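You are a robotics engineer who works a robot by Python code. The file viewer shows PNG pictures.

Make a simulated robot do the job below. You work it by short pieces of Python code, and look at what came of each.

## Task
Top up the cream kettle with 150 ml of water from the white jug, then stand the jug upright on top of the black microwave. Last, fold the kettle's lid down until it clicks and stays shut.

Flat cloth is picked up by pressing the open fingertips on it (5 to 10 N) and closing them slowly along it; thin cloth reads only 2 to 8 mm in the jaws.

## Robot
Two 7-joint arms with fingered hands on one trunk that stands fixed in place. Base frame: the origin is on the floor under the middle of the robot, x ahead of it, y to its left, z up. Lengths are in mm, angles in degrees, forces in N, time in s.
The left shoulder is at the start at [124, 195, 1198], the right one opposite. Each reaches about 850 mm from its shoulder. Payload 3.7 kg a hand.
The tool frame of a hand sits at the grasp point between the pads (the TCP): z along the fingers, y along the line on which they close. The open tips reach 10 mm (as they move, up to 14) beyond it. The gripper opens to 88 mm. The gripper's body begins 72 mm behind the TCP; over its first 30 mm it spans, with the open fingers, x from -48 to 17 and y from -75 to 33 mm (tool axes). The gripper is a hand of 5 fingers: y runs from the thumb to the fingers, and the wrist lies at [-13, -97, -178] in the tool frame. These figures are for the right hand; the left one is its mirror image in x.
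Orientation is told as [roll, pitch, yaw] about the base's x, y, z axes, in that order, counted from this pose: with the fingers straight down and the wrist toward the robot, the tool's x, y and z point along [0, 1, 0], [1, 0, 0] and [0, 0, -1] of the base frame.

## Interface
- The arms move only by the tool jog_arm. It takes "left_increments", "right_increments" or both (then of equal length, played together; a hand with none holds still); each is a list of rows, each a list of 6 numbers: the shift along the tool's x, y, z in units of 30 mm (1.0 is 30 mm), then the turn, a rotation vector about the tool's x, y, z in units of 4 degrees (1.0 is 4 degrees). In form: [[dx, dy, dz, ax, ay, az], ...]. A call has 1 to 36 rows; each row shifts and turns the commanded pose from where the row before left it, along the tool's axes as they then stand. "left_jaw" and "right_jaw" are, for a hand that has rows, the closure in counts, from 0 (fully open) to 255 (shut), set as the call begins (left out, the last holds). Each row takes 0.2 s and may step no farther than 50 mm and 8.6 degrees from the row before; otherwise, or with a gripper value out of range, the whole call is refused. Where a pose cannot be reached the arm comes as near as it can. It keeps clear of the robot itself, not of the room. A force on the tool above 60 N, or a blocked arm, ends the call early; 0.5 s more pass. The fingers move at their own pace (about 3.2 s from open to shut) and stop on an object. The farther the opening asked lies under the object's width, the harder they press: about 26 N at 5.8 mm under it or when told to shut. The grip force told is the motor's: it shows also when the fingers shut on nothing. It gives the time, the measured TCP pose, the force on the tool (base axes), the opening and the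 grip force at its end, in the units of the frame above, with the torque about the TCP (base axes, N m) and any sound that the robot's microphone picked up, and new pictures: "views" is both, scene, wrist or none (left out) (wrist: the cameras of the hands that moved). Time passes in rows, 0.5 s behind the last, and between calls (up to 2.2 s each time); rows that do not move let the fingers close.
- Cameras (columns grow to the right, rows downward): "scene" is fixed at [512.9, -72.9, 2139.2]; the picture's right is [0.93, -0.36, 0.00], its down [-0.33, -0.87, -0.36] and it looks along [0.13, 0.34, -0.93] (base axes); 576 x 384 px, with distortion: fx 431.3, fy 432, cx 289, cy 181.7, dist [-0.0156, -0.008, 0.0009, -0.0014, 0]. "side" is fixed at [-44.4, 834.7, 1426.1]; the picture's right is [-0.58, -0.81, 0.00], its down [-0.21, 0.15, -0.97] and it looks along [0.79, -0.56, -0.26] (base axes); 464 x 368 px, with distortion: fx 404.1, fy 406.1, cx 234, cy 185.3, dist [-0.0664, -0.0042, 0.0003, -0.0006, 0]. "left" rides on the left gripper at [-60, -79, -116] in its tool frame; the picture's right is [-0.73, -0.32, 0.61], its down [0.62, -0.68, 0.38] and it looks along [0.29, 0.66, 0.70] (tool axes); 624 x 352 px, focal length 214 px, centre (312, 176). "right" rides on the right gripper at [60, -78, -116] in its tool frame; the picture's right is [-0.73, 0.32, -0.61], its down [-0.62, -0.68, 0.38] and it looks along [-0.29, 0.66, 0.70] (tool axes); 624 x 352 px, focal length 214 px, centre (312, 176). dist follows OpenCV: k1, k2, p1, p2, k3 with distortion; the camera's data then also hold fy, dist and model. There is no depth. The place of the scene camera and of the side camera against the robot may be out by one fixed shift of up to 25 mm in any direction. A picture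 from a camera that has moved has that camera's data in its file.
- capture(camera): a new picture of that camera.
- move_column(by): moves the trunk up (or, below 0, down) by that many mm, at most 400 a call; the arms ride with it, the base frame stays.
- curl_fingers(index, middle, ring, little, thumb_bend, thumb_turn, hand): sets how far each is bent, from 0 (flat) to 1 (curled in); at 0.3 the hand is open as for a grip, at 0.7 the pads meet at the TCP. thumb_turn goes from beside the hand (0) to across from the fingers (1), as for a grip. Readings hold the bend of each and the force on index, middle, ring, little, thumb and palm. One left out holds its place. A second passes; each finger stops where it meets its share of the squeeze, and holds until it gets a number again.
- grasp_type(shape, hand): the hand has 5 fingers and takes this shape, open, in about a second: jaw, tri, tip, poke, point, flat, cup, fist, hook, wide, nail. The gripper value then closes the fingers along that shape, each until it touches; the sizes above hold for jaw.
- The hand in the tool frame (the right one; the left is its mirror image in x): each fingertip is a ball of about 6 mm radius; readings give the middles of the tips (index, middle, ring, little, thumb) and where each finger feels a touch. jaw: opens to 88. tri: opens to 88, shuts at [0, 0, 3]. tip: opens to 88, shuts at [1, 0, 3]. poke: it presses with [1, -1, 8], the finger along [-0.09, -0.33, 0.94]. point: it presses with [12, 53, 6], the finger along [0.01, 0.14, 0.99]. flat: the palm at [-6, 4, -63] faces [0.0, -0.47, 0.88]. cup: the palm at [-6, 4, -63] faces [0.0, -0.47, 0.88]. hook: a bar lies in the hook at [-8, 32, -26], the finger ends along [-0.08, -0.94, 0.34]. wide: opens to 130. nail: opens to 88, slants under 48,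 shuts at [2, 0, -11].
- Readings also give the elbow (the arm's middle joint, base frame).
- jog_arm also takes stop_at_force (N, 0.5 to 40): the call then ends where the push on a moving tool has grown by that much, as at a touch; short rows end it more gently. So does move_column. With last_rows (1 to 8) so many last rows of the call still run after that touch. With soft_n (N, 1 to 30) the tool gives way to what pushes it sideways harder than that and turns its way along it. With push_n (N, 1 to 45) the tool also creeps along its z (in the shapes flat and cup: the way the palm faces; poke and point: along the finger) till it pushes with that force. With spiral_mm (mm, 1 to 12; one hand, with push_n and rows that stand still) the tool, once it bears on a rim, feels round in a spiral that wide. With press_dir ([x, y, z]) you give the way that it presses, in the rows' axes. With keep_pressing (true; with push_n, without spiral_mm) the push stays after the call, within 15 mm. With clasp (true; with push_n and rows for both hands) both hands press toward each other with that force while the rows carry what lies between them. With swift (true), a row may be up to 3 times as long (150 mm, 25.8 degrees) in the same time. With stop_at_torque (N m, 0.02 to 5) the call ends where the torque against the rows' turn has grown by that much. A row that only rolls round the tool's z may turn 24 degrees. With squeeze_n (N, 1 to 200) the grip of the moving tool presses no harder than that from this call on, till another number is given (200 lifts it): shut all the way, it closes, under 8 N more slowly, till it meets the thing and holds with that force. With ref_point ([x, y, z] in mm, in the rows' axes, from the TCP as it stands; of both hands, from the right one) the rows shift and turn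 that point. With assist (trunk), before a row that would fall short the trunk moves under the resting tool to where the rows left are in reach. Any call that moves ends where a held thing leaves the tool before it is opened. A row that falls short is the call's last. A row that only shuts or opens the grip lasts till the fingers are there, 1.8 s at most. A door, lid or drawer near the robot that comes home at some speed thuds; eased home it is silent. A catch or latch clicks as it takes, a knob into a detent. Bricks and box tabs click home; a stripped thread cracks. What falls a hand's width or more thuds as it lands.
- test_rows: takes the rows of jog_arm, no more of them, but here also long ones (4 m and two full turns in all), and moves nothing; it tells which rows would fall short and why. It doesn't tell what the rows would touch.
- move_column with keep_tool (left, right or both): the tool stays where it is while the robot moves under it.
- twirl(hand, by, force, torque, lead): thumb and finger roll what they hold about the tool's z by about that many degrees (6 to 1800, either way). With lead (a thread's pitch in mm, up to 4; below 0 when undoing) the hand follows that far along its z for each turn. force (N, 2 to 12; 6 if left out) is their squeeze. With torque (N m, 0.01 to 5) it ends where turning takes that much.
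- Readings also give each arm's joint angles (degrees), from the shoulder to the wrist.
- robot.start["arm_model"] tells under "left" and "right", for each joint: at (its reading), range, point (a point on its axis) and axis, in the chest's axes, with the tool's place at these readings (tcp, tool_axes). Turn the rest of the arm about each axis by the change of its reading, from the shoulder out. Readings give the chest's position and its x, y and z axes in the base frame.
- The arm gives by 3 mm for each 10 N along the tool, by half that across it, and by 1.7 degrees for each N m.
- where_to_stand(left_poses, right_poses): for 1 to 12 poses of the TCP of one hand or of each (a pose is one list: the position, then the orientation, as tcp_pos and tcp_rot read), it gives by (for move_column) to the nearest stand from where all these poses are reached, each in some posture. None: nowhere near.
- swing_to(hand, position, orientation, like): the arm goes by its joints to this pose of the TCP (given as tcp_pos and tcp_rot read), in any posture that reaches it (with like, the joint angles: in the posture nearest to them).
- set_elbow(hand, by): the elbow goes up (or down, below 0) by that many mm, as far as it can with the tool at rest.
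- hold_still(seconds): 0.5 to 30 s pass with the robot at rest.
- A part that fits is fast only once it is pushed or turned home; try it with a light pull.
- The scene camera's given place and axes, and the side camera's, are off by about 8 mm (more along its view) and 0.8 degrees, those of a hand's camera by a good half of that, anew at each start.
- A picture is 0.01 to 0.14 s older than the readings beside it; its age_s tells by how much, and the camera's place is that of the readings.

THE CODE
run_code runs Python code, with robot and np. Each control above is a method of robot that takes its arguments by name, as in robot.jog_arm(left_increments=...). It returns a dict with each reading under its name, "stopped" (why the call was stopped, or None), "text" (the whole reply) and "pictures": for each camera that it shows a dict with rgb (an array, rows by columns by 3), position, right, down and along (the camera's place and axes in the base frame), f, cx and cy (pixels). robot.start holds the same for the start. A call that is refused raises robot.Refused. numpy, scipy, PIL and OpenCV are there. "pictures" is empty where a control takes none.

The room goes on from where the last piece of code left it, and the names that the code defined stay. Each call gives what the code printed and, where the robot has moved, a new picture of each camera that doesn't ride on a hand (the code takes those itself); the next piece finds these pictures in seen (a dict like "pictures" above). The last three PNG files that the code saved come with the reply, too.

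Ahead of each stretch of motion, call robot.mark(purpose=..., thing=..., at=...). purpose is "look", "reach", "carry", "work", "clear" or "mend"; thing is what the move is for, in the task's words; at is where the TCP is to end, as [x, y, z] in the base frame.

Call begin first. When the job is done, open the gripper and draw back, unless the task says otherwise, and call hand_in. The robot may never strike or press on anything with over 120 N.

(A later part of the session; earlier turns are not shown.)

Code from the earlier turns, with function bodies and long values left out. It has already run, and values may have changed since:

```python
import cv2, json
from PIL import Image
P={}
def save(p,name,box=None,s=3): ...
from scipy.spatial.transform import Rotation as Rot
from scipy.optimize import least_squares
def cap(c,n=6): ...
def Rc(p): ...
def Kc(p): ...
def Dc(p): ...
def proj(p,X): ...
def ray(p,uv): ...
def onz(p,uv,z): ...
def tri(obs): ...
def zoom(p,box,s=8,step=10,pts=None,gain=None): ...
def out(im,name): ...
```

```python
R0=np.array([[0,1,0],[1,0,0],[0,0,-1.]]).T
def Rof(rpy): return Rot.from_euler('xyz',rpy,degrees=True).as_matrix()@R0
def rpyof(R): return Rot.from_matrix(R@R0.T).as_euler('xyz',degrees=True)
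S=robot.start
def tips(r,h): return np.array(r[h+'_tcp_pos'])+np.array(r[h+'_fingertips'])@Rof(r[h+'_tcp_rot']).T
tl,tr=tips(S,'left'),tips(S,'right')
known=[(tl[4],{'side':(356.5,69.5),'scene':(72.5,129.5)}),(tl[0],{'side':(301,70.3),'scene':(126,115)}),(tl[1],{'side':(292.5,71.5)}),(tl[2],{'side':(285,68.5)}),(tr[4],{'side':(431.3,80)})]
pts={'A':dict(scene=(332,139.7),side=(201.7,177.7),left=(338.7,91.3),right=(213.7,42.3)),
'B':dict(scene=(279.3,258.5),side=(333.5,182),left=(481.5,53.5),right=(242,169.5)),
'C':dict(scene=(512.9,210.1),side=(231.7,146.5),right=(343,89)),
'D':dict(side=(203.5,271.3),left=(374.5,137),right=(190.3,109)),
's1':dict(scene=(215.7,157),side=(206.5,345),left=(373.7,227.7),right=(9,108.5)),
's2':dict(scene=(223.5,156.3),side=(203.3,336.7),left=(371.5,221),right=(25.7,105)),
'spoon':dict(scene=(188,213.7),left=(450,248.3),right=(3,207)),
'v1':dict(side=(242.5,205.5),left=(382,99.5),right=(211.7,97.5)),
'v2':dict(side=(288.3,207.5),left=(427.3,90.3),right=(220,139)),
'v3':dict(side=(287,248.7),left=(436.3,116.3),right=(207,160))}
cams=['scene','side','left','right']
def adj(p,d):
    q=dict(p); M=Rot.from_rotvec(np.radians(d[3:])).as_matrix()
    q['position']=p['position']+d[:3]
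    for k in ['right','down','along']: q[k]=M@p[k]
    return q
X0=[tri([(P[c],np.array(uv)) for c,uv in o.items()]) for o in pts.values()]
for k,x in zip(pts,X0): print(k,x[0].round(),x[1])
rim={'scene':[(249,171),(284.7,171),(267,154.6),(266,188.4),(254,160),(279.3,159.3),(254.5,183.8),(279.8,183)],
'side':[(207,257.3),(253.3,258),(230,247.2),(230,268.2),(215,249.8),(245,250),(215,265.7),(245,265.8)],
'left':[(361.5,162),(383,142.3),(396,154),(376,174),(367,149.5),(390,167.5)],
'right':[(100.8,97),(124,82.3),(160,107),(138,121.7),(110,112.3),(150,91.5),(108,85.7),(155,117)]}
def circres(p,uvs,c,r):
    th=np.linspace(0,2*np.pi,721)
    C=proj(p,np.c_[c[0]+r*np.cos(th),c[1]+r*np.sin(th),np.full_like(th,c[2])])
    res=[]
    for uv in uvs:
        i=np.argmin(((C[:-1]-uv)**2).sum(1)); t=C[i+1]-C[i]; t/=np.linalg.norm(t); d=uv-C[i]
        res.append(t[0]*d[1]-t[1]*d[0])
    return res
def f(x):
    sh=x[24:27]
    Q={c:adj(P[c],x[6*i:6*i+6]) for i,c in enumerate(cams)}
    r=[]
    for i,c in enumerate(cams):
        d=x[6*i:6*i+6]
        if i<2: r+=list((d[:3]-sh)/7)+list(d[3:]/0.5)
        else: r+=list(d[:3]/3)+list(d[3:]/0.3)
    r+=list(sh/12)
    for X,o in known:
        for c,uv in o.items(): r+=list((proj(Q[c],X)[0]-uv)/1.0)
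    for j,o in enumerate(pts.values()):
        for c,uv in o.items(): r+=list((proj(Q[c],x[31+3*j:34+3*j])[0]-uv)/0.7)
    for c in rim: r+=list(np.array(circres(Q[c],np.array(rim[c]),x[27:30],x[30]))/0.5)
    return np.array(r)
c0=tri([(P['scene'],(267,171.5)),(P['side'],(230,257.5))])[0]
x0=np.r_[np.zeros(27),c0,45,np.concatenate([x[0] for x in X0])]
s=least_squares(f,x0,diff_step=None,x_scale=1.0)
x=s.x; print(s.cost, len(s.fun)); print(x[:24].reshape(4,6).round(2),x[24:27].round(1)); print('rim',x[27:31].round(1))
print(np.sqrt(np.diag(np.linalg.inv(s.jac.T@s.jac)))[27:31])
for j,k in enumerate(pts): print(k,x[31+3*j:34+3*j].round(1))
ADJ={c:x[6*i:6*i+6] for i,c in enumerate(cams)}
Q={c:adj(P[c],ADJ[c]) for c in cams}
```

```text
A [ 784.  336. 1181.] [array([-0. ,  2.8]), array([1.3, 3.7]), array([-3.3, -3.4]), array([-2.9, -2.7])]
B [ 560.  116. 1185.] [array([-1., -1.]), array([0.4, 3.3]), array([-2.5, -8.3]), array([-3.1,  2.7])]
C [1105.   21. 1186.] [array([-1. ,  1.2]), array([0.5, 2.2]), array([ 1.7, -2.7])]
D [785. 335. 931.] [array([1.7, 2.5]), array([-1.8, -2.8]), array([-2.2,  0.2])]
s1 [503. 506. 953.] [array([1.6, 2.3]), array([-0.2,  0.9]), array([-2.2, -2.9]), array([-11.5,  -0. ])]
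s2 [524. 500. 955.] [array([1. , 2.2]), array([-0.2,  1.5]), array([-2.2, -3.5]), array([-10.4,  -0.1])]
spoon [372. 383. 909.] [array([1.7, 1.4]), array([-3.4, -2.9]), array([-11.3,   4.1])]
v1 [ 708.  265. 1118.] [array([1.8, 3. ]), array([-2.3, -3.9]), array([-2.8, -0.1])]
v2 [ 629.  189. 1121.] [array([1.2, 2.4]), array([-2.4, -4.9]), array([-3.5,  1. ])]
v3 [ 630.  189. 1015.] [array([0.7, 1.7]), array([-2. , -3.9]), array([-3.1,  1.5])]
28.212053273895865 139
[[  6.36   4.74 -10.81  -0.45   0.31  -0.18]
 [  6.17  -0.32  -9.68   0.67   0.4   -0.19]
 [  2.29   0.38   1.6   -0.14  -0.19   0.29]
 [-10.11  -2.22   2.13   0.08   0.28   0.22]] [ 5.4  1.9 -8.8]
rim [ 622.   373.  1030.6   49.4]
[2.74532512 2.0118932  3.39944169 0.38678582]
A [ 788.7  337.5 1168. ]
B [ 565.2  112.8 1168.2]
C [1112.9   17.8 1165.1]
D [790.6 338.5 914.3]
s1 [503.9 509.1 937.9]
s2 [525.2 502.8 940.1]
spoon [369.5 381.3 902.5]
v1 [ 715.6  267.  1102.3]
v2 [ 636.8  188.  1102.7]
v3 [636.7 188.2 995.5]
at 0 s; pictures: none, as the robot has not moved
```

```python
def circ(c,r,n=60):
    th=np.linspace(0,2*np.pi,n,endpoint=False); return np.c_[c[0]+r*np.cos(th),c[1]+r*np.sin(th),np.full_like(th,c[2])]
J=x[27:30].copy()
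krim={'scene':[(207,109.3),(196,106.3),(189,99),(210,73),(200,75.3),(218,106),(224,101.3)],'side':[(91.3,271),(166,264.5),(130,251.7),(110,256),(98,262.5),(155,254),(150,280.3),(161,274),(136,284)],'left':[(320.5,220),(317.5,233),(311,242),(303,202.5),(293,209.5),(317,206)]}
s=least_squares(lambda y:np.concatenate([circres(Q[c],np.array(krim[c]),y[:3],y[3]) for c in krim]),[520,600,1100,55]); print(s.x,s.fun.round(1)); K=s.x[:3].copy(); Kr=s.x[3]
T=lambda **o: tri([(Q[c],np.array(uv)) for c,uv in o.items()])
print('spout',T(scene=(181.7,81.5),side=(108,292)))
print('lid corner back',T(scene=(223.5,61),side=(113,195.3)))
print('lid corner front',T(scene=(209,85),side=(159,197.7)))
print('jug handle top outer',T(scene=(295.5,173),right=(168,102),left=(376,141.5)))
print('jug handle bottom outer',T(scene=(295.5,182),right=(166,118.5)))
print('kettle handle bottom',T(scene=(252,129),right=(63,61),left=(341,197)))
print('kettle handle top',T(scene=(246,107),right=(48,14),left=(322,186)))
print('shelf',T(scene=(362.5,65),side=(200,46)))
for uv in [(273.5,269.5),(474.5,358),(477,343)]: print(onz(Q['scene'],uv,1168))
for uv in [(175,240),(275,284),(10,164)]: print('edge',onz(Q['scene'],uv,900))
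for uv in [(230,68),(340,108)]: print('wall',onz(Q['scene'],uv,900))
print('tin',T(scene=(166,66),left=(288,297)))
ims=[]
W=np.vstack([circ(J,49.4),circ([J[0],J[1],900],43),circ([J[0],J[1],950],43)])
out(np.hstack([zoom(Q['scene'],(235,140,305,220),9,pts=proj(Q['scene'],W)),zoom(Q['side'],(195,243,265,323),9,pts=proj(Q['side'],W))]),'a.png')
out(np.hstack([zoom(Q['right'],(95,75,175,155),9,pts=proj(Q['right'],W)),zoom(Q['left'],(350,125,420,205),9,pts=proj(Q['left'],W))]),'b.png')
out(np.hstack([zoom(Q['scene'],(240,145,305,210),11,step=0,gain=1.5),zoom(Q['right'],(110,85,175,150),11,step=0,gain=1.5)]),'c.png')
```

```text
[ 548.54921473  624.86072339 1112.08806675   59.35865239] [ 0.6  0.3 -0.1 -1.3 -1.4 -0.3 -0.7  0.8 -0.1  0.4  0.6  0.4  0.1  0.5
  0.5  0.1 -0.7 -0.4  0.  -0.3  0.1  0.1]
spout (array([ 488.03223986,  680.06656714, 1112.57217209]), [array([ 0.1, -0.8]), array([1.4, 0.7])])
lid corner back (array([ 606.47469391,  621.18329453, 1219.18423739]), [array([ 0. , -0.6]), array([0.7, 0.4])])
lid corner front (array([ 550.27820105,  564.53440088, 1219.3618713 ]), [array([-0. ,  0.1]), array([-0.1, -0.1])])
jug handle top outer (array([ 696.80564729,  348.3132314 , 1004.05153745]), [array([-0.2,  0.6]), array([0.2, 0. ]), array([-0.6,  0.1])])
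jug handle bottom outer (array([698.70800143, 347.70231931, 933.00110906]), [array([0.2, 0.5]), array([-0.5, -0.5])])
kettle handle bottom (array([634.08373591, 540.82943572, 971.04992413]), [array([0.4, 0.3]), array([-1. , -0.9]), array([0.3, 0.1])])
kettle handle top (array([ 630.469866  ,  544.37597163, 1083.59468292]), [array([1.4, 2.6]), array([-3.9, -2.9]), array([-1.1,  0.3])])
shelf (array([ 810.45296041,  322.31751326, 1479.08194113]), [array([-0.2,  1.1]), array([-0.7, -0.5])])
[ 542.44340266   92.50922177 1168.        ]
[ 867.31163356 -229.61921189 1168.        ]
[ 886.75156632 -205.86083285 1168.        ]
edge [312.0995769  320.17269378 900.        ]
edge [538.78832943  98.10941773 900.        ]
edge [-103.99818427  739.36633569  900.        ]
wall [647.96051463 825.89081873 900.        ]
wall [933.54818162 548.2937112  900.        ]
tin (array([453.0143598 , 838.77149101, 989.52316662]), [array([0.3, 0.7]), array([-0.7,  0.3])])
at 0 s; pictures: a.png, b.png, c.png
```

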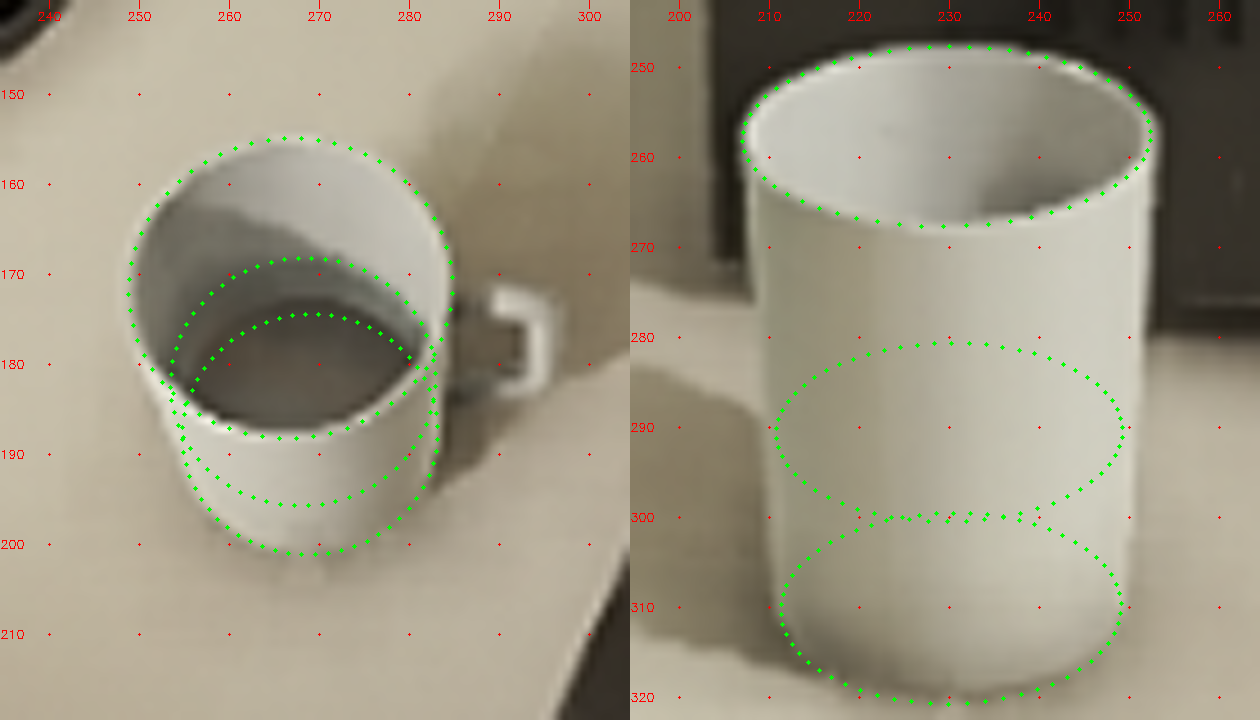

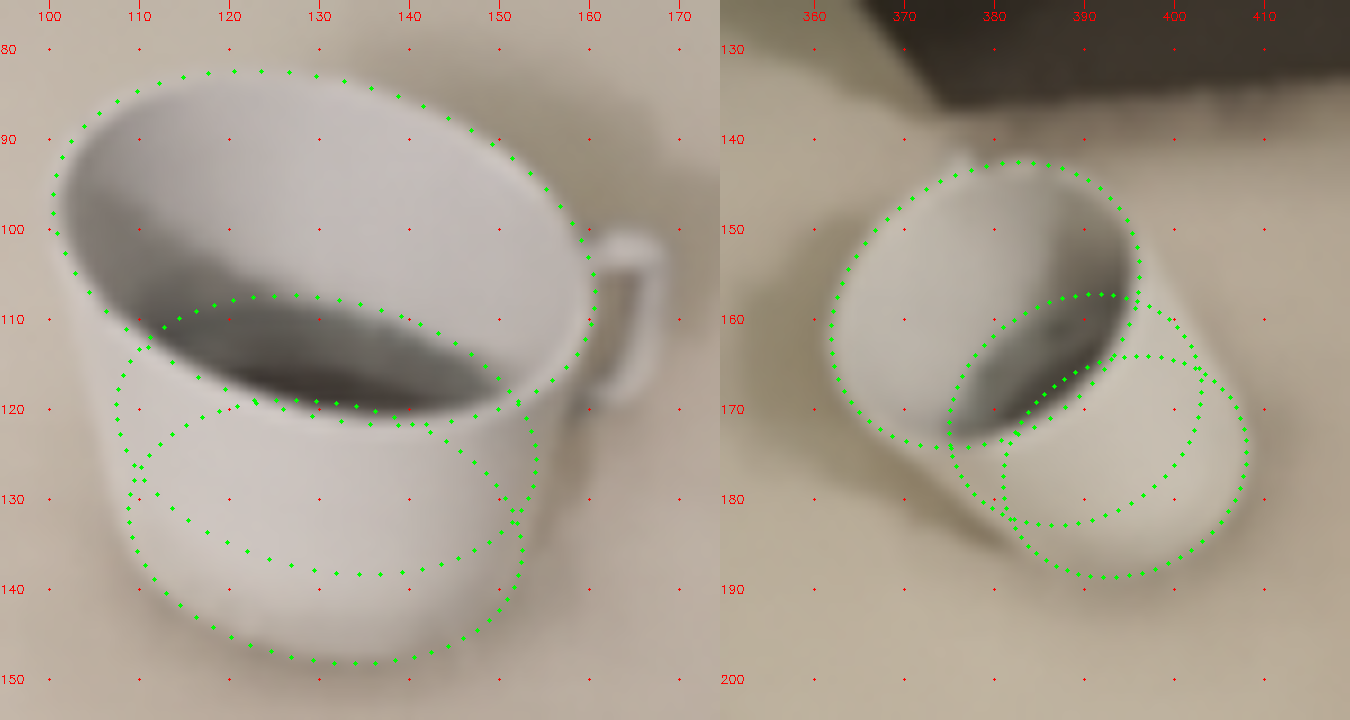

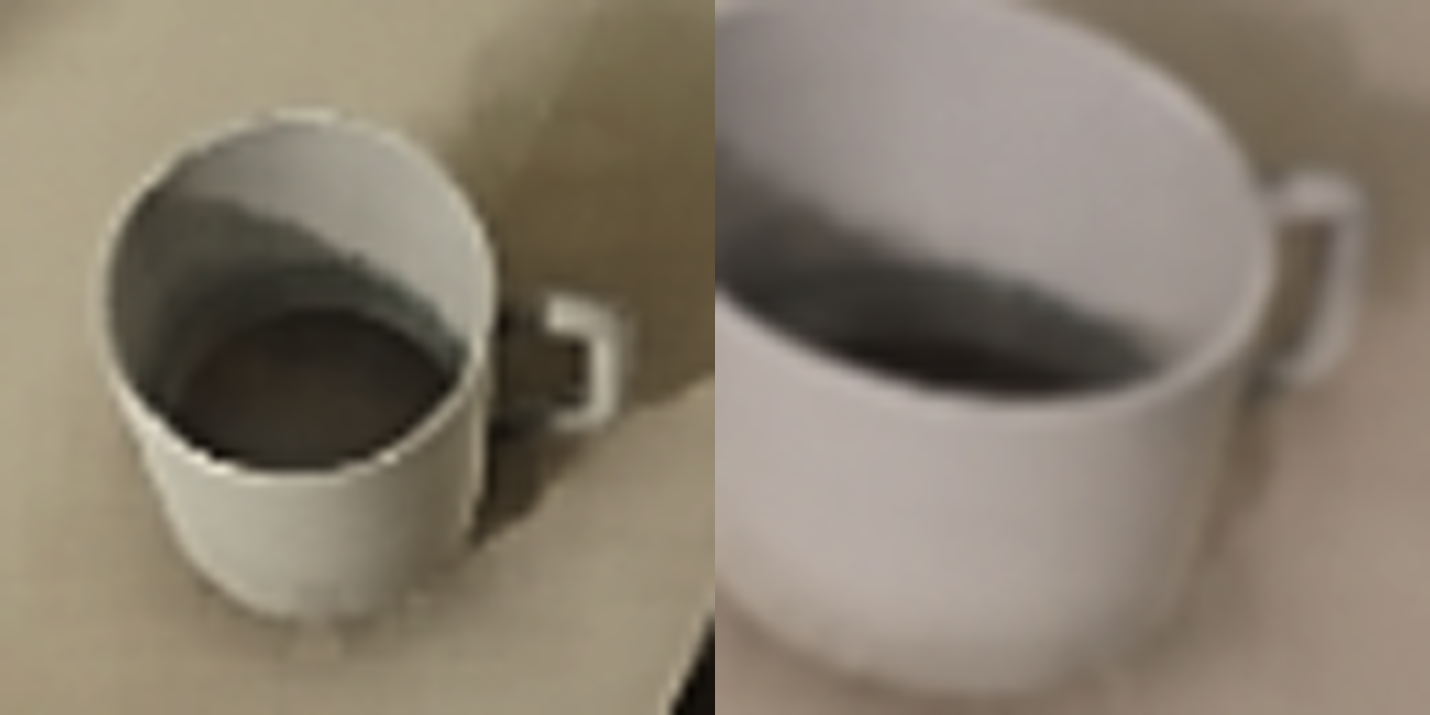

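```python
def onplane(p,uv,p0,nn):
    d=ray(p,uv);o=np.array(p['position']);return o+d*((np.array(p0)-o)@nn)/(d@nn)
RL=Rof(S['left_tcp_rot']);pL=np.array(S['left_tcp_pos'])
for nm,o in dict(pip=dict(side=(309,46),scene=(114,109)),dip=dict(side=(304,60),scene=(122,113)),tip=dict(side=(301,70.3),scene=(126,115))).items():
    X,e=T(**o);print(nm,((X-pL)@RL).round(1),e)
for uv in [(317,22),(309,46),(304,60),(301,70)]: print('idx',((onplane(Q['side'],uv,pL-4*RL[:,0],RL[:,0])-pL)@RL).round(1))
for uv in [(345,5),(350.5,28),(354.5,54),(356.5,69.5)]: print('th',((onplane(Q['side'],uv,pL,RL[:,0])-pL)@RL).round(1))
AM=S['arm_model']
def fk(h,q,chest=None):
    m=AM[h]; chest=chest or CH
    R=np.eye(3);t=np.zeros(3);pts=[]
    for i in range(7):
        a=np.array(m['axis'][i]);a/=np.linalg.norm(a);p=np.array(m['point'][i])
        pts.append(R@p+t)
        Ri=Rot.from_rotvec(a*np.radians(q[i]-m['at'][i])).as_matrix()
        t=t+R@(p-Ri@p);R=R@Ri
    C=np.array(chest[1]).T;c=np.array(chest[0])
    return C@(R@np.array(m['tcp'])+t)+c, C@R@np.array(m['tool_axes']).T, np.array(pts)@C.T+c
CH=(S['chest position'],S['chest axes'])
for h in ['left','right']:
    p,R,jp=fk(h,S[h+'_joint angles']);print(p.round(1),rpyof(R).round(1));print(jp.round())
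out(np.hstack([zoom(Q['side'],(270,0,370,85),8,step=0,gain=0.6),zoom(Q['side'],(370,10,450,95),8,step=0,gain=0.6)]),'a.png')
import inspect
print([a for a in dir(robot) if not a.startswith('_')])
```

```text
pip [ -8.2  38.6 -30.3] [array([-0.3, -0.1]), array([-0.1,  0.2])]
dip [ -8.4  46.7 -11.9] [array([0.1, 0. ]), array([ 0. , -0.1])]
tip [-5.9 49.7  1.8] [array([-0.1, -0. ]), array([-0. ,  0.1])]
idx [ -4.   21.  -59.2]
idx [ -4.   33.9 -29.8]
idx [ -4.   42.5 -11.8]
idx [-4.  47.7  1.4]
th [  0.  -27.4 -74.1]
th [  0.  -37.4 -47. ]
th [ -0.  -45.4 -16.8]
th [  0.  -49.7   1.1]
[ 327.3  426.4 1421.3] [-0.  0.  0.]
[[ 122.  126. 1199.]
 [ 122.  196. 1199.]
 [  97.  285. 1237.]
 [  55.  486. 1350.]
 [ 107.  489. 1438.]
 [ 230.  439. 1599.]
 [ 264.  439. 1555.]]
[ 424.9   68.4 1407.9] [0.  0.  0.1]
[[ 122. -124. 1199.]
 [ 122. -194. 1199.]
 [ 184. -212. 1275.]
 [ 326. -227. 1462.]
 [ 339. -141. 1517.]
 [ 328.   55. 1586.]
 [ 361.   56. 1542.]]
['Refused', 'start']
at 0 s; pictures: a.png
```

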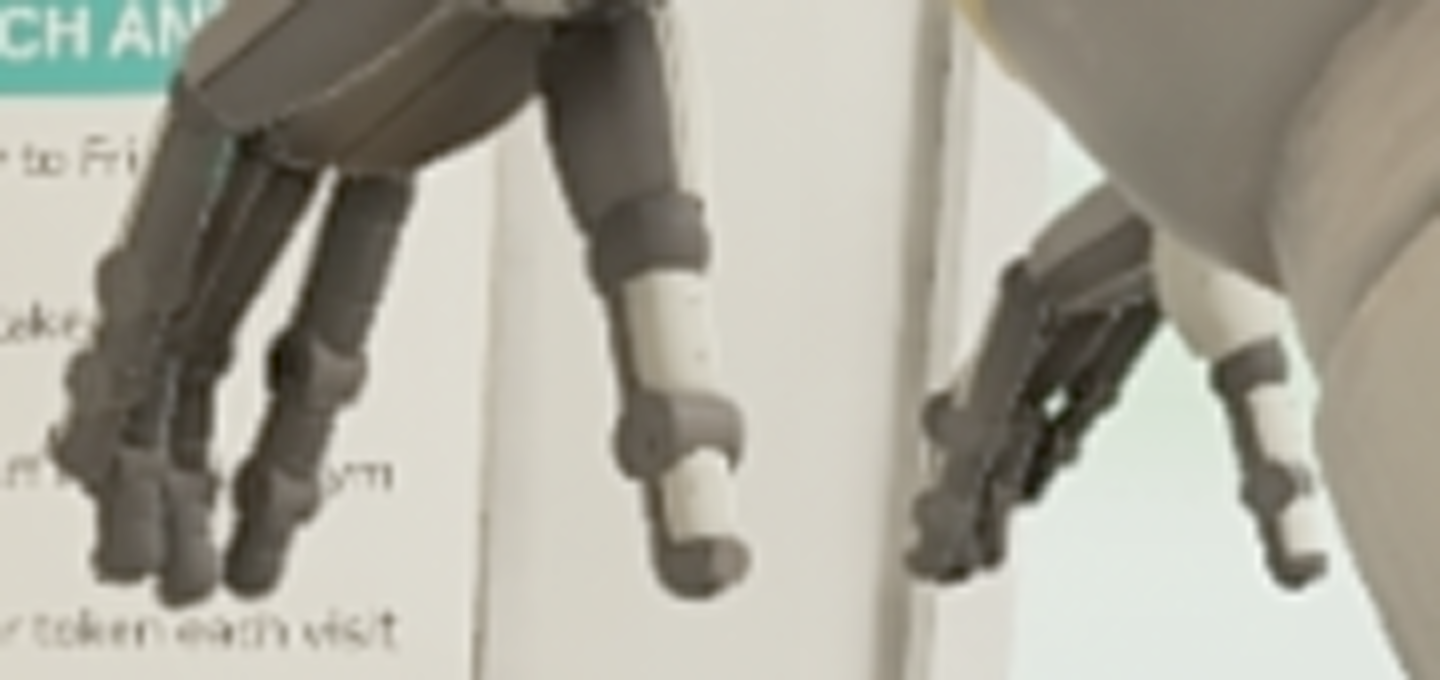

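```python
for i in range(3):
    r=robot.capture(camera='side'); print(r.keys(), r['text'][:600])
a=robot.capture(camera='scene')['pictures']['scene']['rgb'].astype(float);b=robot.capture(camera='scene')['pictures']['scene']['rgb'].astype(float);print((a-b).std())
# jug silhouette profile from side camera
im=Q['side']['rgb'].astype(float)
for v in [262,266,270,274,278,285,295,305]:
    print(v,im[v,205:215].mean(1).round(),im[v,246:256].mean(1).round())
print(np.dot(J-Q['side']['position'],Q['side']['along'])/404.1)
```

```text
dict_keys(['stopped', 'text', 'taken', 'pictures']) taken
dict_keys(['stopped', 'text', 'taken', 'pictures']) taken
dict_keys(['stopped', 'text', 'taken', 'pictures']) taken
1.0904628977162927
262 [ 34.  31.  80. 153. 169. 189. 192. 190. 192. 193.] [120. 119. 130. 150. 204. 214. 185.  89.  44.  48.]
266 [ 35.  31.  51. 145. 137. 130. 128. 125. 127. 131.] [203. 202. 201. 200. 200. 203. 163.  61.  44.  49.]
270 [ 36.  31.  49. 129. 142. 135. 133. 132. 134. 133.] [201. 200. 200. 200. 200. 203. 155.  57.  46.  50.]
274 [ 74.  71.  71. 104. 148. 138. 133. 132. 133. 134.] [201. 200. 199. 200. 201. 200. 134.  50.  45.  47.]
278 [155. 153. 153. 153. 147. 138. 136. 135. 136. 136.] [201. 201. 199. 199. 202. 194. 101.  45.  45.  45.]
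285 [169. 169. 169. 168. 159. 143. 138. 138. 137. 137.] [202. 200. 201. 201. 201. 192. 158. 156. 158. 156.]
295 [118. 116. 115. 113. 118. 141. 146. 140. 138. 138.] [201. 201. 202. 203. 204. 171. 171. 173. 174. 175.]
305 [110. 108. 103. 100.  97. 112. 136. 133. 130. 130.] [194. 193. 192. 193. 172. 158. 162. 164. 165. 167.]
2.1760524528196763
at 0 s; pictures: none, as the robot has not moved
```

```python
from scipy.spatial.transform import Slerp
from scipy.interpolate import CubicSpline
Z=np.array([0,0,1.])
def az(a): a=np.radians(a); return np.array([np.cos(a),np.sin(a),0])
def rot(ax,d): return Rot.from_rotvec(np.array(ax)/np.linalg.norm(ax)*np.radians(d)).as_matrix()
def Rside(a,b=0):
    z=az(a)*np.cos(np.radians(b))-Z*np.sin(np.radians(b)); y=az(a+90); return np.c_[np.cross(y,z),y,z]
def ik(h,p,R,q0,w=0.02,qn=None):
    rg=np.array(AM[h]['range']);qn=q0 if qn is None else qn
    def f(q):
        pp,RR,_=fk(h,q);return np.r_[pp-p,5*np.degrees(Rot.from_matrix(RR@R.T).as_rotvec()),w*(q-qn)]
    s=least_squares(f,np.clip(q0,rg[:,0]+1,rg[:,1]-1),bounds=(rg[:,0],rg[:,1]));return s.x,np.linalg.norm(s.fun[:6])
def rows_of(poses,start):
    p,R=start;rows=[]
    for p2,R2 in poses:
        rows.append(list(map(float,np.r_[R.T@(p2-p)/30,np.degrees(Rot.from_matrix(R.T@R2).as_rotvec())/4])));p,R=p2,R2
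    return rows
AG=-5;BG=7;ZC=12;GH=966
Rg=Rside(AG,BG); pg=np.array([J[0],J[1],GH])-ZC*az(AG)
rimT=Rg.T@(J-pg); axT=Rg.T@Z
def pour_pose(a,th,back,h):
    d=az(a-90);R=rot(az(a),th)@Rside(a,BG)
    lip=K-d*back+Z*h
    rimc=lip-49.5*(d*np.cos(np.radians(th))-Z*np.sin(np.radians(th)))
    return rimc-R@rimT,R
U=az(-44.5);N=az(45.5)
M=450*U+610*N
seq=[('pre',pg-75*az(AG)+Z*40,Rg),('g',pg,Rg),('up',pg+Z*150-40*N,Rg),('via',np.array([400,600,1200.]),Rside(15,BG)),
('p0',*pour_pose(25,0,40,150)),('p30',*pour_pose(25,30,25,130)),('p60',*pour_pose(25,60,18,65)),('p80',*pour_pose(25,80,18,50)),('p30',*pour_pose(25,30,25,130)),('via',np.array([400,600,1230.]),Rside(15,BG)),('m',np.array([M[0],M[1],1168+66]),Rside(-20,BG))]
q=np.array(S['left_joint angles']);prev=(pL,RL)
for nm,p,R in seq:
    sl=Slerp([0,1],Rot.from_matrix([prev[1],R]))
    for t in np.linspace(0,1,11)[1:]: q,e=ik('left',prev[0]*(1-t)+p*t,sl(t).as_matrix(),q)
    prev=(p,R);jp=fk('left',q)[2]
    print(nm,p.round(),rpyof(R).round(),q.round(),round(e,1),jp[3].round(),jp[5].round())
r=robot.test_rows(left_increments=rows_of([(p,R) for _,p,R in seq],(pL,RL)));print(r)
for nm,p,R in seq:
    q,e=ik('left',p,R,np.array([30,25,0,80,100,-30,0.]),w=np.array([0,.05,0,0,0,0,0]));jp=fk('left',q)[2]
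    print(nm,q.round(),round(e,1),jp[3].round(),jp[5].round())
```

```text
pre [ 535.  381. 1006.] [-83.   0.  85.] [ 140.  110. -147.  140.  -14.  -64.  172.] 75.8 [  58.  515. 1121.] [ 316.  351. 1080.]
g [610. 374. 966.] [-83.   0.  85.] [ 141.   98. -147.  131.   -4.  -59.  172.] 129.0 [ 112.  528. 1159.] [ 367.  371. 1086.]
up [ 582.  346. 1116.] [-83.   0.  85.] [ 154.   93. -147.  141.    1.  -76.  172.] 63.0 [ 140.  529. 1180.] [ 362.  316. 1162.]
via [ 400.  600. 1200.] [-83.   0. 105.] [ 146.  131. -107.  136.   13.  -67.  141.] 0.0 [ -18.  467. 1061.] [ 253.  460. 1209.]
p0 [ 500.  701. 1198.] [-83.   0. 115.] [ 152.  108. -124.  107.    4.  -67.  156.] 0.0 [  81.  520. 1129.] [ 379.  538. 1207.]
p30 [ 495.  711. 1211.] [-83. -30. 115.] [ 146.  109. -124.  105.  -20.  -58.  149.] 0.0 [  68.  518. 1129.] [ 371.  555. 1170.]
p60 [ 496.  709. 1188.] [-83. -60. 115.] [ 140.  110. -129.   99.  -52.  -52.  153.] 0.0 [  58.  516. 1129.] [ 358.  583. 1108.]
p80 [ 500.  702. 1200.] [-83. -80. 115.] [ 136.  110. -126.   96.  -69.  -48.  152.] 0.0 [  54.  517. 1136.] [ 349.  603. 1106.]
p30 [ 495.  711. 1211.] [-83. -30. 115.] [ 145.  109. -123.  105.  -20.  -58.  149.] 0.0 [  68.  519. 1130.] [ 371.  555. 1170.]
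via [ 400.  600. 1230.] [-83.   0. 105.] [ 145.  127. -102.  136.   18.  -70.  139.] 0.0 [  -9.  478. 1076.] [ 253.  460. 1239.]
m [ 749.  120. 1234.] [-83.   0.  70.] [108.  35. -87. 104.  10. -87. 171.] 0.0 [ 410.  365. 1219.] [ 548.   90. 1243.]
{'stopped': None, 'text': 'left hand would fall short: row 1, 2, 3, 4 (row 1: joint 4 at its end (1 is at the shoulder); short by 207.0 mm and 50.0 degrees; another posture of the arm reaches the last pose; with assist the robot looks for a place from which the rows are in reach)\nleft fingertips at the last pose, as now bent (base frame): [[768.0, 165.0, 1238.0], [767.0, 167.0, 1224.0], [763.0, 168.0, 1211.0], [746.0, 172.0, 1200.0], [732.0, 73.0, 1233.0]]', 'left hand would fall short': 'row 1, 2, 3, 4 (row 1: joint 4 at its end (1 is at the shoulder); short by 207.0 mm and 50.0 degrees; another posture of the arm reaches the last pose; with assist the robot looks for a place from which the rows are in reach)', 'left fingertips at the last pose, as now bent (base frame)': [[768.0, 165.0, 1238.0], [767.0, 167.0, 1224.0], [763.0, 168.0, 1211.0], [746.0, 172.0, 1200.0], [732.0, 73.0, 1233.0]], 'pictures': {}}
pre [ -2.  25.  10. 133. 151.  53. -43.] 0.0 [ 65. 341. 903.] [ 350.  300. 1015.]
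g [ 10.  25.   1. 117. 143.  50. -36.] 0.0 [129. 337. 896.] [424. 293. 975.]
up [ 22.  25.   3. 137. 159.  74. -60.] 0.0 [193. 338. 905.] [ 396.  264. 1125.]
via [-66.  52.  74. 135. 164.  60.   1.] 57.1 [ -57.  475. 1160.] [ 251.  461. 1145.]
p0 [  72.   10.   63.  107.  164.   55. -130.] 6.0 [ 402.  281. 1036.] [ 384.  535. 1210.]
p30 [ 43.  25.  52. 105.  -5. -38.  56.] 0.0 [278. 358. 952.] [ 371.  555. 1170.]
p60 [ 35.  25.  56.  99.  37. -16.  -1.] 0.0 [240. 359. 932.] [ 358.  583. 1108.]
p80 [ 39.  25.  60.  96. -99.  25. 118.] 0.0 [255. 360. 940.] [ 349.  603. 1106.]
p30 [ 43.  25.  52. 105.  -5. -38.  56.] 0.0 [278. 358. 952.] [ 371.  555. 1170.]
via [ 42.  25.  60. 136.   8. -88.  72.] 0.0 [270. 360. 948.] [ 253.  460. 1239.]
m [ 72.  18. -38. 104. 164.  84. -48.] 0.0 [ 407.  281. 1046.] [ 548.   89. 1243.]
at 0 s; pictures: scene, side
```

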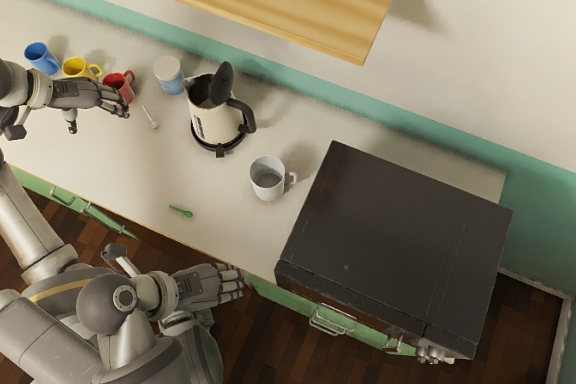

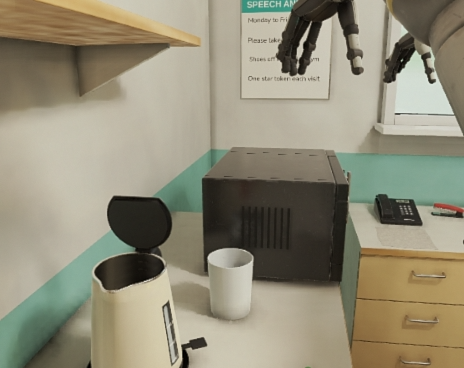

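```python
def seg(a,b,n,r): return [(np.array(a,float)*(1-t)+np.array(b,float)*t,r) for t in np.linspace(0,1,n)]
def handpts(open_=73):
    zt=-11 if open_>60 else 2
    L=seg([-8,23,-74],[-5,open_,zt],5,8)+seg([38,20,-80],[38,open_-5,zt-16],5,8)+seg([0,-14,-98],[0,-open_,zt],5,10)+seg([13,-97,-178],[13,-40,-108],4,40)+seg([13,-30,-95],[13,5,-80],2,32)+[(np.array([-60,-79,-116.]),28),(np.array([13,-97,-178.]),48)]
    return np.array([a for a,_ in L]),np.array([r for _,r in L])
def dcyl(X,c,r,z0,z1):
    a=np.linalg.norm(X[:,:2]-c[:2],axis=1)-r;b=np.maximum(z0-X[:,2],X[:,2]-z1)
    return np.hypot(np.maximum(a,0),np.maximum(b,0))+np.minimum(np.maximum(a,b),0)
def dbox(X,lo,hi):
    Y=np.c_[X@U,X@N,X[:,2]];d=np.maximum(lo-Y,Y-hi);return np.linalg.norm(np.maximum(d,0),axis=1)+np.minimum(d.max(1),0)
Ku,Kn=K@U,K@N
print(Ku,Kn,[ (np.array(p)@U,np.array(p)@N) for p in [[606.5,621.2,0],[550.3,564.5,0],[634,541,0],[488,680,0],[788.7,337.5,0],[565,113,0],[1113,18,0],[810,322,0]]])
def clear(X,r,jug=True):
    o=dict(counter=dbox(X,np.array([-900,447,0]),np.array([800,1050,900])),micro=dbox(X,np.array([324,445,900]),np.array([781,793,1168])),
      kettle=dcyl(X,K,np.clip(60+(1112-X[:,2])*0.12,60,88),900,1113),spout=dbox(X,np.array([Ku-83,Kn-15,1085]),np.array([Ku-50,Kn+15,1113])),
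      khandle=dbox(X,np.array([Ku+50,Kn-13,960]),np.array([Ku+132,Kn+13,1118])),lid=dbox(X,np.array([Ku+38,Kn-56,1113]),np.array([Ku+62,Kn+56,1220])),
      switch=dcyl(X,np.array([518,517,0.]),20,930,945),shelf=dbox(X,np.array([-900,797,1475]),np.array([352,1050,1505])),wall=1043-X@N)
    if jug:o['jug']=dcyl(X,J,49,900,1031)
    return {k:float((v-r).min()) for k,v in o.items()}
def armpts(q,open_=73):
    p,R,jp=fk('left',q);H,r=handpts(open_)
    L=seg(jp[3],jp[5],7,48)
    return np.vstack([H@R.T+p,[a for a,_ in L]]),np.r_[r,[b for _,b in L]]
def mins(L): return {k:round(min(d[k] for d in L)) for k in L[0]}
q0=np.array(S['left_joint angles'])
AG=-8;BG=8
Rg=Rside(AG,BG); pg=np.array([J[0],J[1],GH])-ZC*az(AG)
for j2 in [45,55,65]:
  for back,up in [(85,45),(100,60)]:
    pre=pg-back*az(AG)+Z*up
    q1,e=ik('left',pre,Rg,np.array([0,j2,0,130,-30,-50,140.]),w=np.array([0,.05,0,0,0,0,0]))
    qg,e=ik('left',pg,Rg,q1)
    print(j2,back,q1.round(),fk('left',q1)[2][3].round(),qg.round(),fk('left',qg)[2][3].round())
    print('  swing',mins([clear(*armpts(q0+(q1-q0)*t)) for t in np.linspace(0,1,60)]))
    print('  grasp',mins([clear(*armpts(q1+(qg-q1)*t)) for t in np.linspace(0,1,20)]))
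  print([fk('left',q0+(q1-q0)*t)[0].round().tolist() for t in np.linspace(0,1,9)])
```

```text
-46.717696127223114 830.1654181430155 [(np.float64(-2.818437571056272), np.float64(868.1726478124372)), (np.float64(-3.161557527719733), np.float64(788.3402466917433)), (np.float64(73.00887277753179), np.float64(830.2449665585177)), (np.float64(-128.552080536658), np.float64(827.0540264031707)), (np.float64(325.98375254670333), np.float64(793.5291633428287)), (np.float64(323.7837569062294), np.float64(476.61103508383826)), (np.float64(781.2313831512067), np.float64(792.9505192505094)), (np.float64(352.0400807103351), np.float64(797.4031487105258))]
45 85 [ -9.  45.   7. 135. -29. -59. 156.] [ 56. 434. 973.] [ 10.  38.  -6. 117. -34. -54. 154.] [130. 396. 931.]
  swing {'counter': 59, 'micro': 175, 'kettle': -16, 'spout': 80, 'khandle': -9, 'lid': -10, 'switch': 36, 'shelf': 122, 'wall': 212, 'jug': 14}
  grasp {'counter': 6, 'micro': 107, 'kettle': 79, 'spout': 194, 'khandle': 70, 'lid': 120, 'switch': 33, 'shelf': 451, 'wall': 288, 'jug': 12}
45 100 [-13.  45.  11. 139. -26. -60. 154.] [ 42. 436. 980.] [  9.  36.  -5. 117. -34. -53. 152.] [129. 390. 926.]
  swing {'counter': 71, 'micro': 185, 'kettle': -6, 'spout': 89, 'khandle': 1, 'lid': -14, 'switch': 49, 'shelf': 125, 'wall': 222, 'jug': 24}
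  grasp {'counter': 5, 'micro': 107, 'kettle': 76, 'spout': 186, 'khandle': 70, 'lid': 113, 'switch': 30, 'shelf': 444, 'wall': 288, 'jug': 12}
[[327.0, 426.0, 1421.0], [410.0, 462.0, 1353.0], [477.0, 487.0, 1277.0], [526.0, 498.0, 1203.0], [558.0, 495.0, 1136.0], [572.0, 479.0, 1082.0], [568.0, 452.0, 1045.0], [546.0, 420.0, 1026.0], [511.0, 389.0, 1026.0]]
55 85 [-11.  55.   3. 135. -30. -64. 166.] [  69.  470. 1014.] [ 11.  45. -12. 117. -34. -58. 161.] [138. 425. 956.]
  swing {'counter': 69, 'micro': 175, 'kettle': -22, 'spout': 66, 'khandle': -9, 'lid': -20, 'switch': 37, 'shelf': 122, 'wall': 210, 'jug': 15}
  grasp {'counter': 16, 'micro': 107, 'kettle': 77, 'spout': 194, 'khandle': 70, 'lid': 120, 'switch': 31, 'shelf': 451, 'wall': 288, 'jug': 12}
55 100 [-16.  55.   8. 139. -28. -65. 165.] [  54.  471. 1022.] [ 11.  43. -10. 117. -34. -57. 159.] [135. 418. 949.]
  swing {'counter': 84, 'micro': 187, 'kettle': -12, 'spout': 76, 'khandle': 2, 'lid': -12, 'switch': 50, 'shelf': 125, 'wall': 221, 'jug': 25}
  grasp {'counter': 13, 'micro': 107, 'kettle': 73, 'spout': 185, 'khandle': 69, 'lid': 113, 'switch': 27, 'shelf': 444, 'wall': 288, 'jug': 12}
[[327.0, 426.0, 1421.0], [407.0, 463.0, 1354.0], [472.0, 491.0, 1280.0], [520.0, 507.0, 1207.0], [551.0, 507.0, 1142.0], [566.0, 493.0, 1088.0], [564.0, 464.0, 1050.0], [545.0, 428.0, 1029.0], [511.0, 389.0, 1026.0]]
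65 85 [-11.  61.  -0. 135. -31. -68. 172.] [  80.  487. 1039.] [ 12.  48. -15. 117. -34. -60. 165.] [143. 438. 969.]
  swing {'counter': 69, 'micro': 175, 'kettle': -23, 'spout': 59, 'khandle': -7, 'lid': -20, 'switch': 38, 'shelf': 122, 'wall': 211, 'jug': 17}
  grasp {'counter': 24, 'micro': 107, 'kettle': 75, 'spout': 194, 'khandle': 69, 'lid': 120, 'switch': 29, 'shelf': 451, 'wall': 288, 'jug': 12}
65 100 [-17.  62.   7. 139. -29. -68. 172.] [  67.  492. 1053.] [ 12.  47. -14. 117. -34. -59. 163.] [141. 433. 964.]
  swing {'counter': 84, 'micro': 187, 'kettle': -13, 'spout': 69, 'khandle': 4, 'lid': -20, 'switch': 52, 'shelf': 125, 'wall': 220, 'jug': 25}
  grasp {'counter': 21, 'micro': 107, 'kettle': 70, 'spout': 184, 'khandle': 68, 'lid': 112, 'switch': 23, 'shelf': 444, 'wall': 288, 'jug': 12}
[[327.0, 426.0, 1421.0], [405.0, 464.0, 1355.0], [468.0, 494.0, 1282.0], [515.0, 512.0, 1212.0], [546.0, 515.0, 1148.0], [562.0, 501.0, 1094.0], [561.0, 472.0, 1055.0], [544.0, 432.0, 1032.0], [511.0, 389.0, 1026.0]]
at 0 s; pictures: none, as the robot has not moved
```

```python
W=[]
for h in ['left','right']:
    jp=fk(h,S[h+'_joint angles'])[2]
    W+= [a for a,_ in seg(jp[4],jp[5],11,0)]+[a for a,_ in seg(jp[1],jp[3],11,0)]+[jp[3]]
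out(zoom(Q['scene'],(0,140,260,384),5,step=20,pts=proj(Q['scene'],np.array(W))),'a.png')
```

```text
at 0 s; pictures: a.png
```

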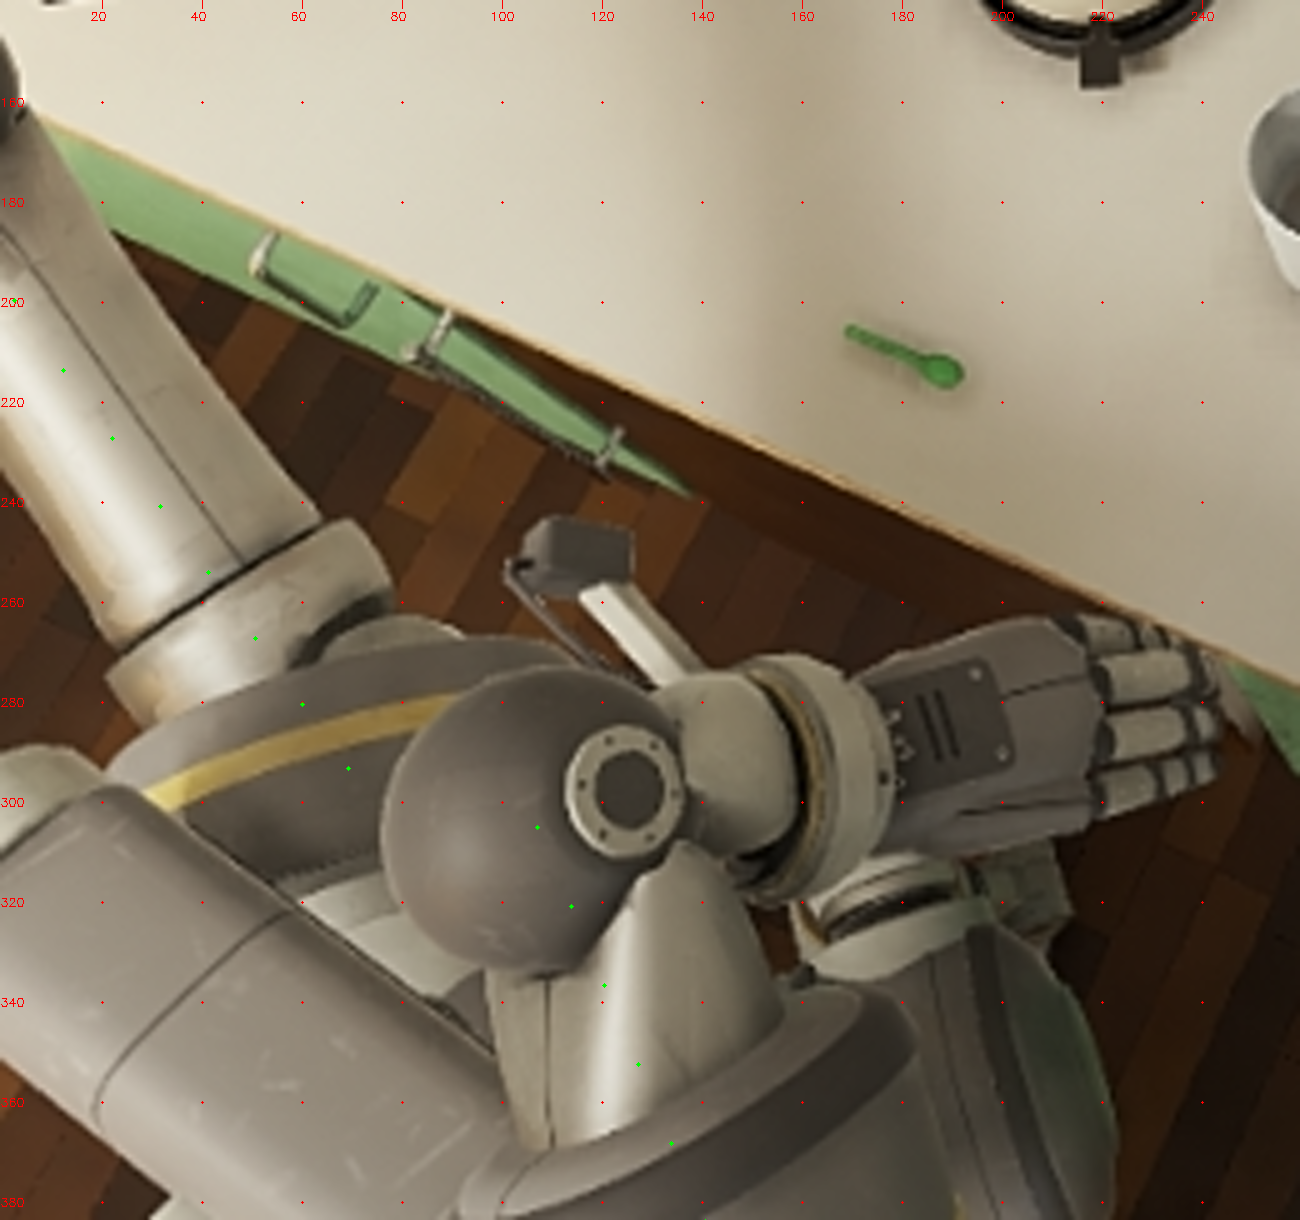

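```python
robot.mark(purpose='reach',thing='white jug',at=[float(v) for v in pg.round()])
r=robot.move_column(by=150,keep_tool='left');print(r['text'])
r=robot.grasp_type(shape='wide',hand='left');print(r['text'])
LAST=r
```

```text
time_s: 4.3
left_tcp_pos: [328.8, 424.8, 1421.4]
left_tcp_rot: [0.0, 0.0, 0.0]
left_force: [0.3, 0.0, 0.6]
left_wrist_torque: [0.02, 0.02, 0.03]
left_gripper_width: 87.8
left_grip_force: 0.0
left_shape: jaw
left_bend: [0.3, 0.3, 0.3, 0.3, 0.3, 0.97]
left_finger forces: [0.1, 0.1, 0.0, 0.0, 0.0, 0.0]
left_fingertips: [[-4.7, 48.6, 2.0], [9.9, 49.7, 3.7], [23.1, 50.6, -0.1], [35.8, 48.7, -16.0], [-0.2, -49.9, 0.9]]
left_joint angles: [65.5, 101.2, -20.0, 115.8, 102.8, -93.7, 21.6]
left_elbow: [11.6, 524.1, 1398.0]
right_tcp_pos: [426.0, 67.2, 1557.2]
right_tcp_rot: [0.1, 0.1, 0.1]
right_force: [0.1, 0.8, -0.7]
right_wrist_torque: [-0.03, -0.02, -0.01]
right_gripper_width: 87.7
right_grip_force: 0.0
right_shape: jaw
right_bend: [0.3, 0.3, 0.3, 0.3, 0.3, 0.97]
right_finger forces: [0.0, 0.0, 0.1, 0.0, 0.0, 0.0]
right_fingertips: [[4.7, 49.6, 1.7], [-9.4, 50.3, 3.0], [-22.8, 49.6, 1.0], [-36.0, 47.7, -15.4], [-0.1, -50.2, 1.2]]
right_joint angles: [133.5, 8.1, -74.7, 77.7, -86.8, 107.1, -109.0]
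right_elbow: [283.6, -214.3, 1585.4]
trunk travel left (down, up): [-368.0, 47.0]
chest position: [29.2, -1.3, 1351.4]
chest axes: [[1.0, 0.0, 0.0008], [0.0, 1.0, 0.0], [-0.0008, 0.0, 1.0]]
time_s: 5.2
left_tcp_pos: [328.9, 424.7, 1421.5]
left_tcp_rot: [0.0, 0.0, 0.0]
left_force: [-0.2, 0.2, -0.3]
left_wrist_torque: [0.03, 0.0, -0.01]
left_gripper_width: 129.1
left_grip_force: 0.1
left_shape: wide
left_bend: [0.14, 0.17, 0.16, 0.07, 0.0, 1.0]
left_finger forces: [0.1, 0.0, 0.0, 0.0, 0.0, 0.0]
left_fingertips: [[-5.1, 70.3, -12.0], [8.8, 68.8, -9.8], [22.7, 67.1, -10.5], [37.2, 61.6, -27.4], [-0.3, -69.6, -12.1]]
left_joint angles: [65.5, 101.1, -20.0, 115.8, 102.8, -93.8, 21.6]
left_elbow: [10.8, 523.5, 1398.2]
right_tcp_pos: [426.1, 67.2, 1557.4]
right_tcp_rot: [0.1, 0.1, 0.1]
right_force: [-0.1, -0.4, 0.7]
right_wrist_torque: [0.01, 0.01, 0.02]
right_gripper_width: 87.7
right_grip_force: 0.0
right_shape: jaw
right_bend: [0.3, 0.3, 0.3, 0.3, 0.3, 0.97]
right_finger forces: [0.0, 0.1, 0.0, 0.0, 0.1, 0.0]
right_fingertips: [[4.7, 49.6, 1.7], [-9.4, 50.3, 3.0], [-22.8, 49.6, 1.0], [-36.0, 47.7, -15.4], [-0.1, -50.2, 1.2]]
right_joint angles: [133.5, 8.1, -74.8, 77.7, -86.8, 107.1, -109.1]
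right_elbow: [283.6, -214.3, 1585.4]
trunk travel left (down, up): [-368.0, 47.0]
chest position: [29.3, -1.3, 1351.4]
chest axes: [[1.0, 0.0, 0.0007], [0.0, 1.0, 0.0], [-0.0007, 0.0, 1.0]]
at 5 s; pictures: scene, side
```

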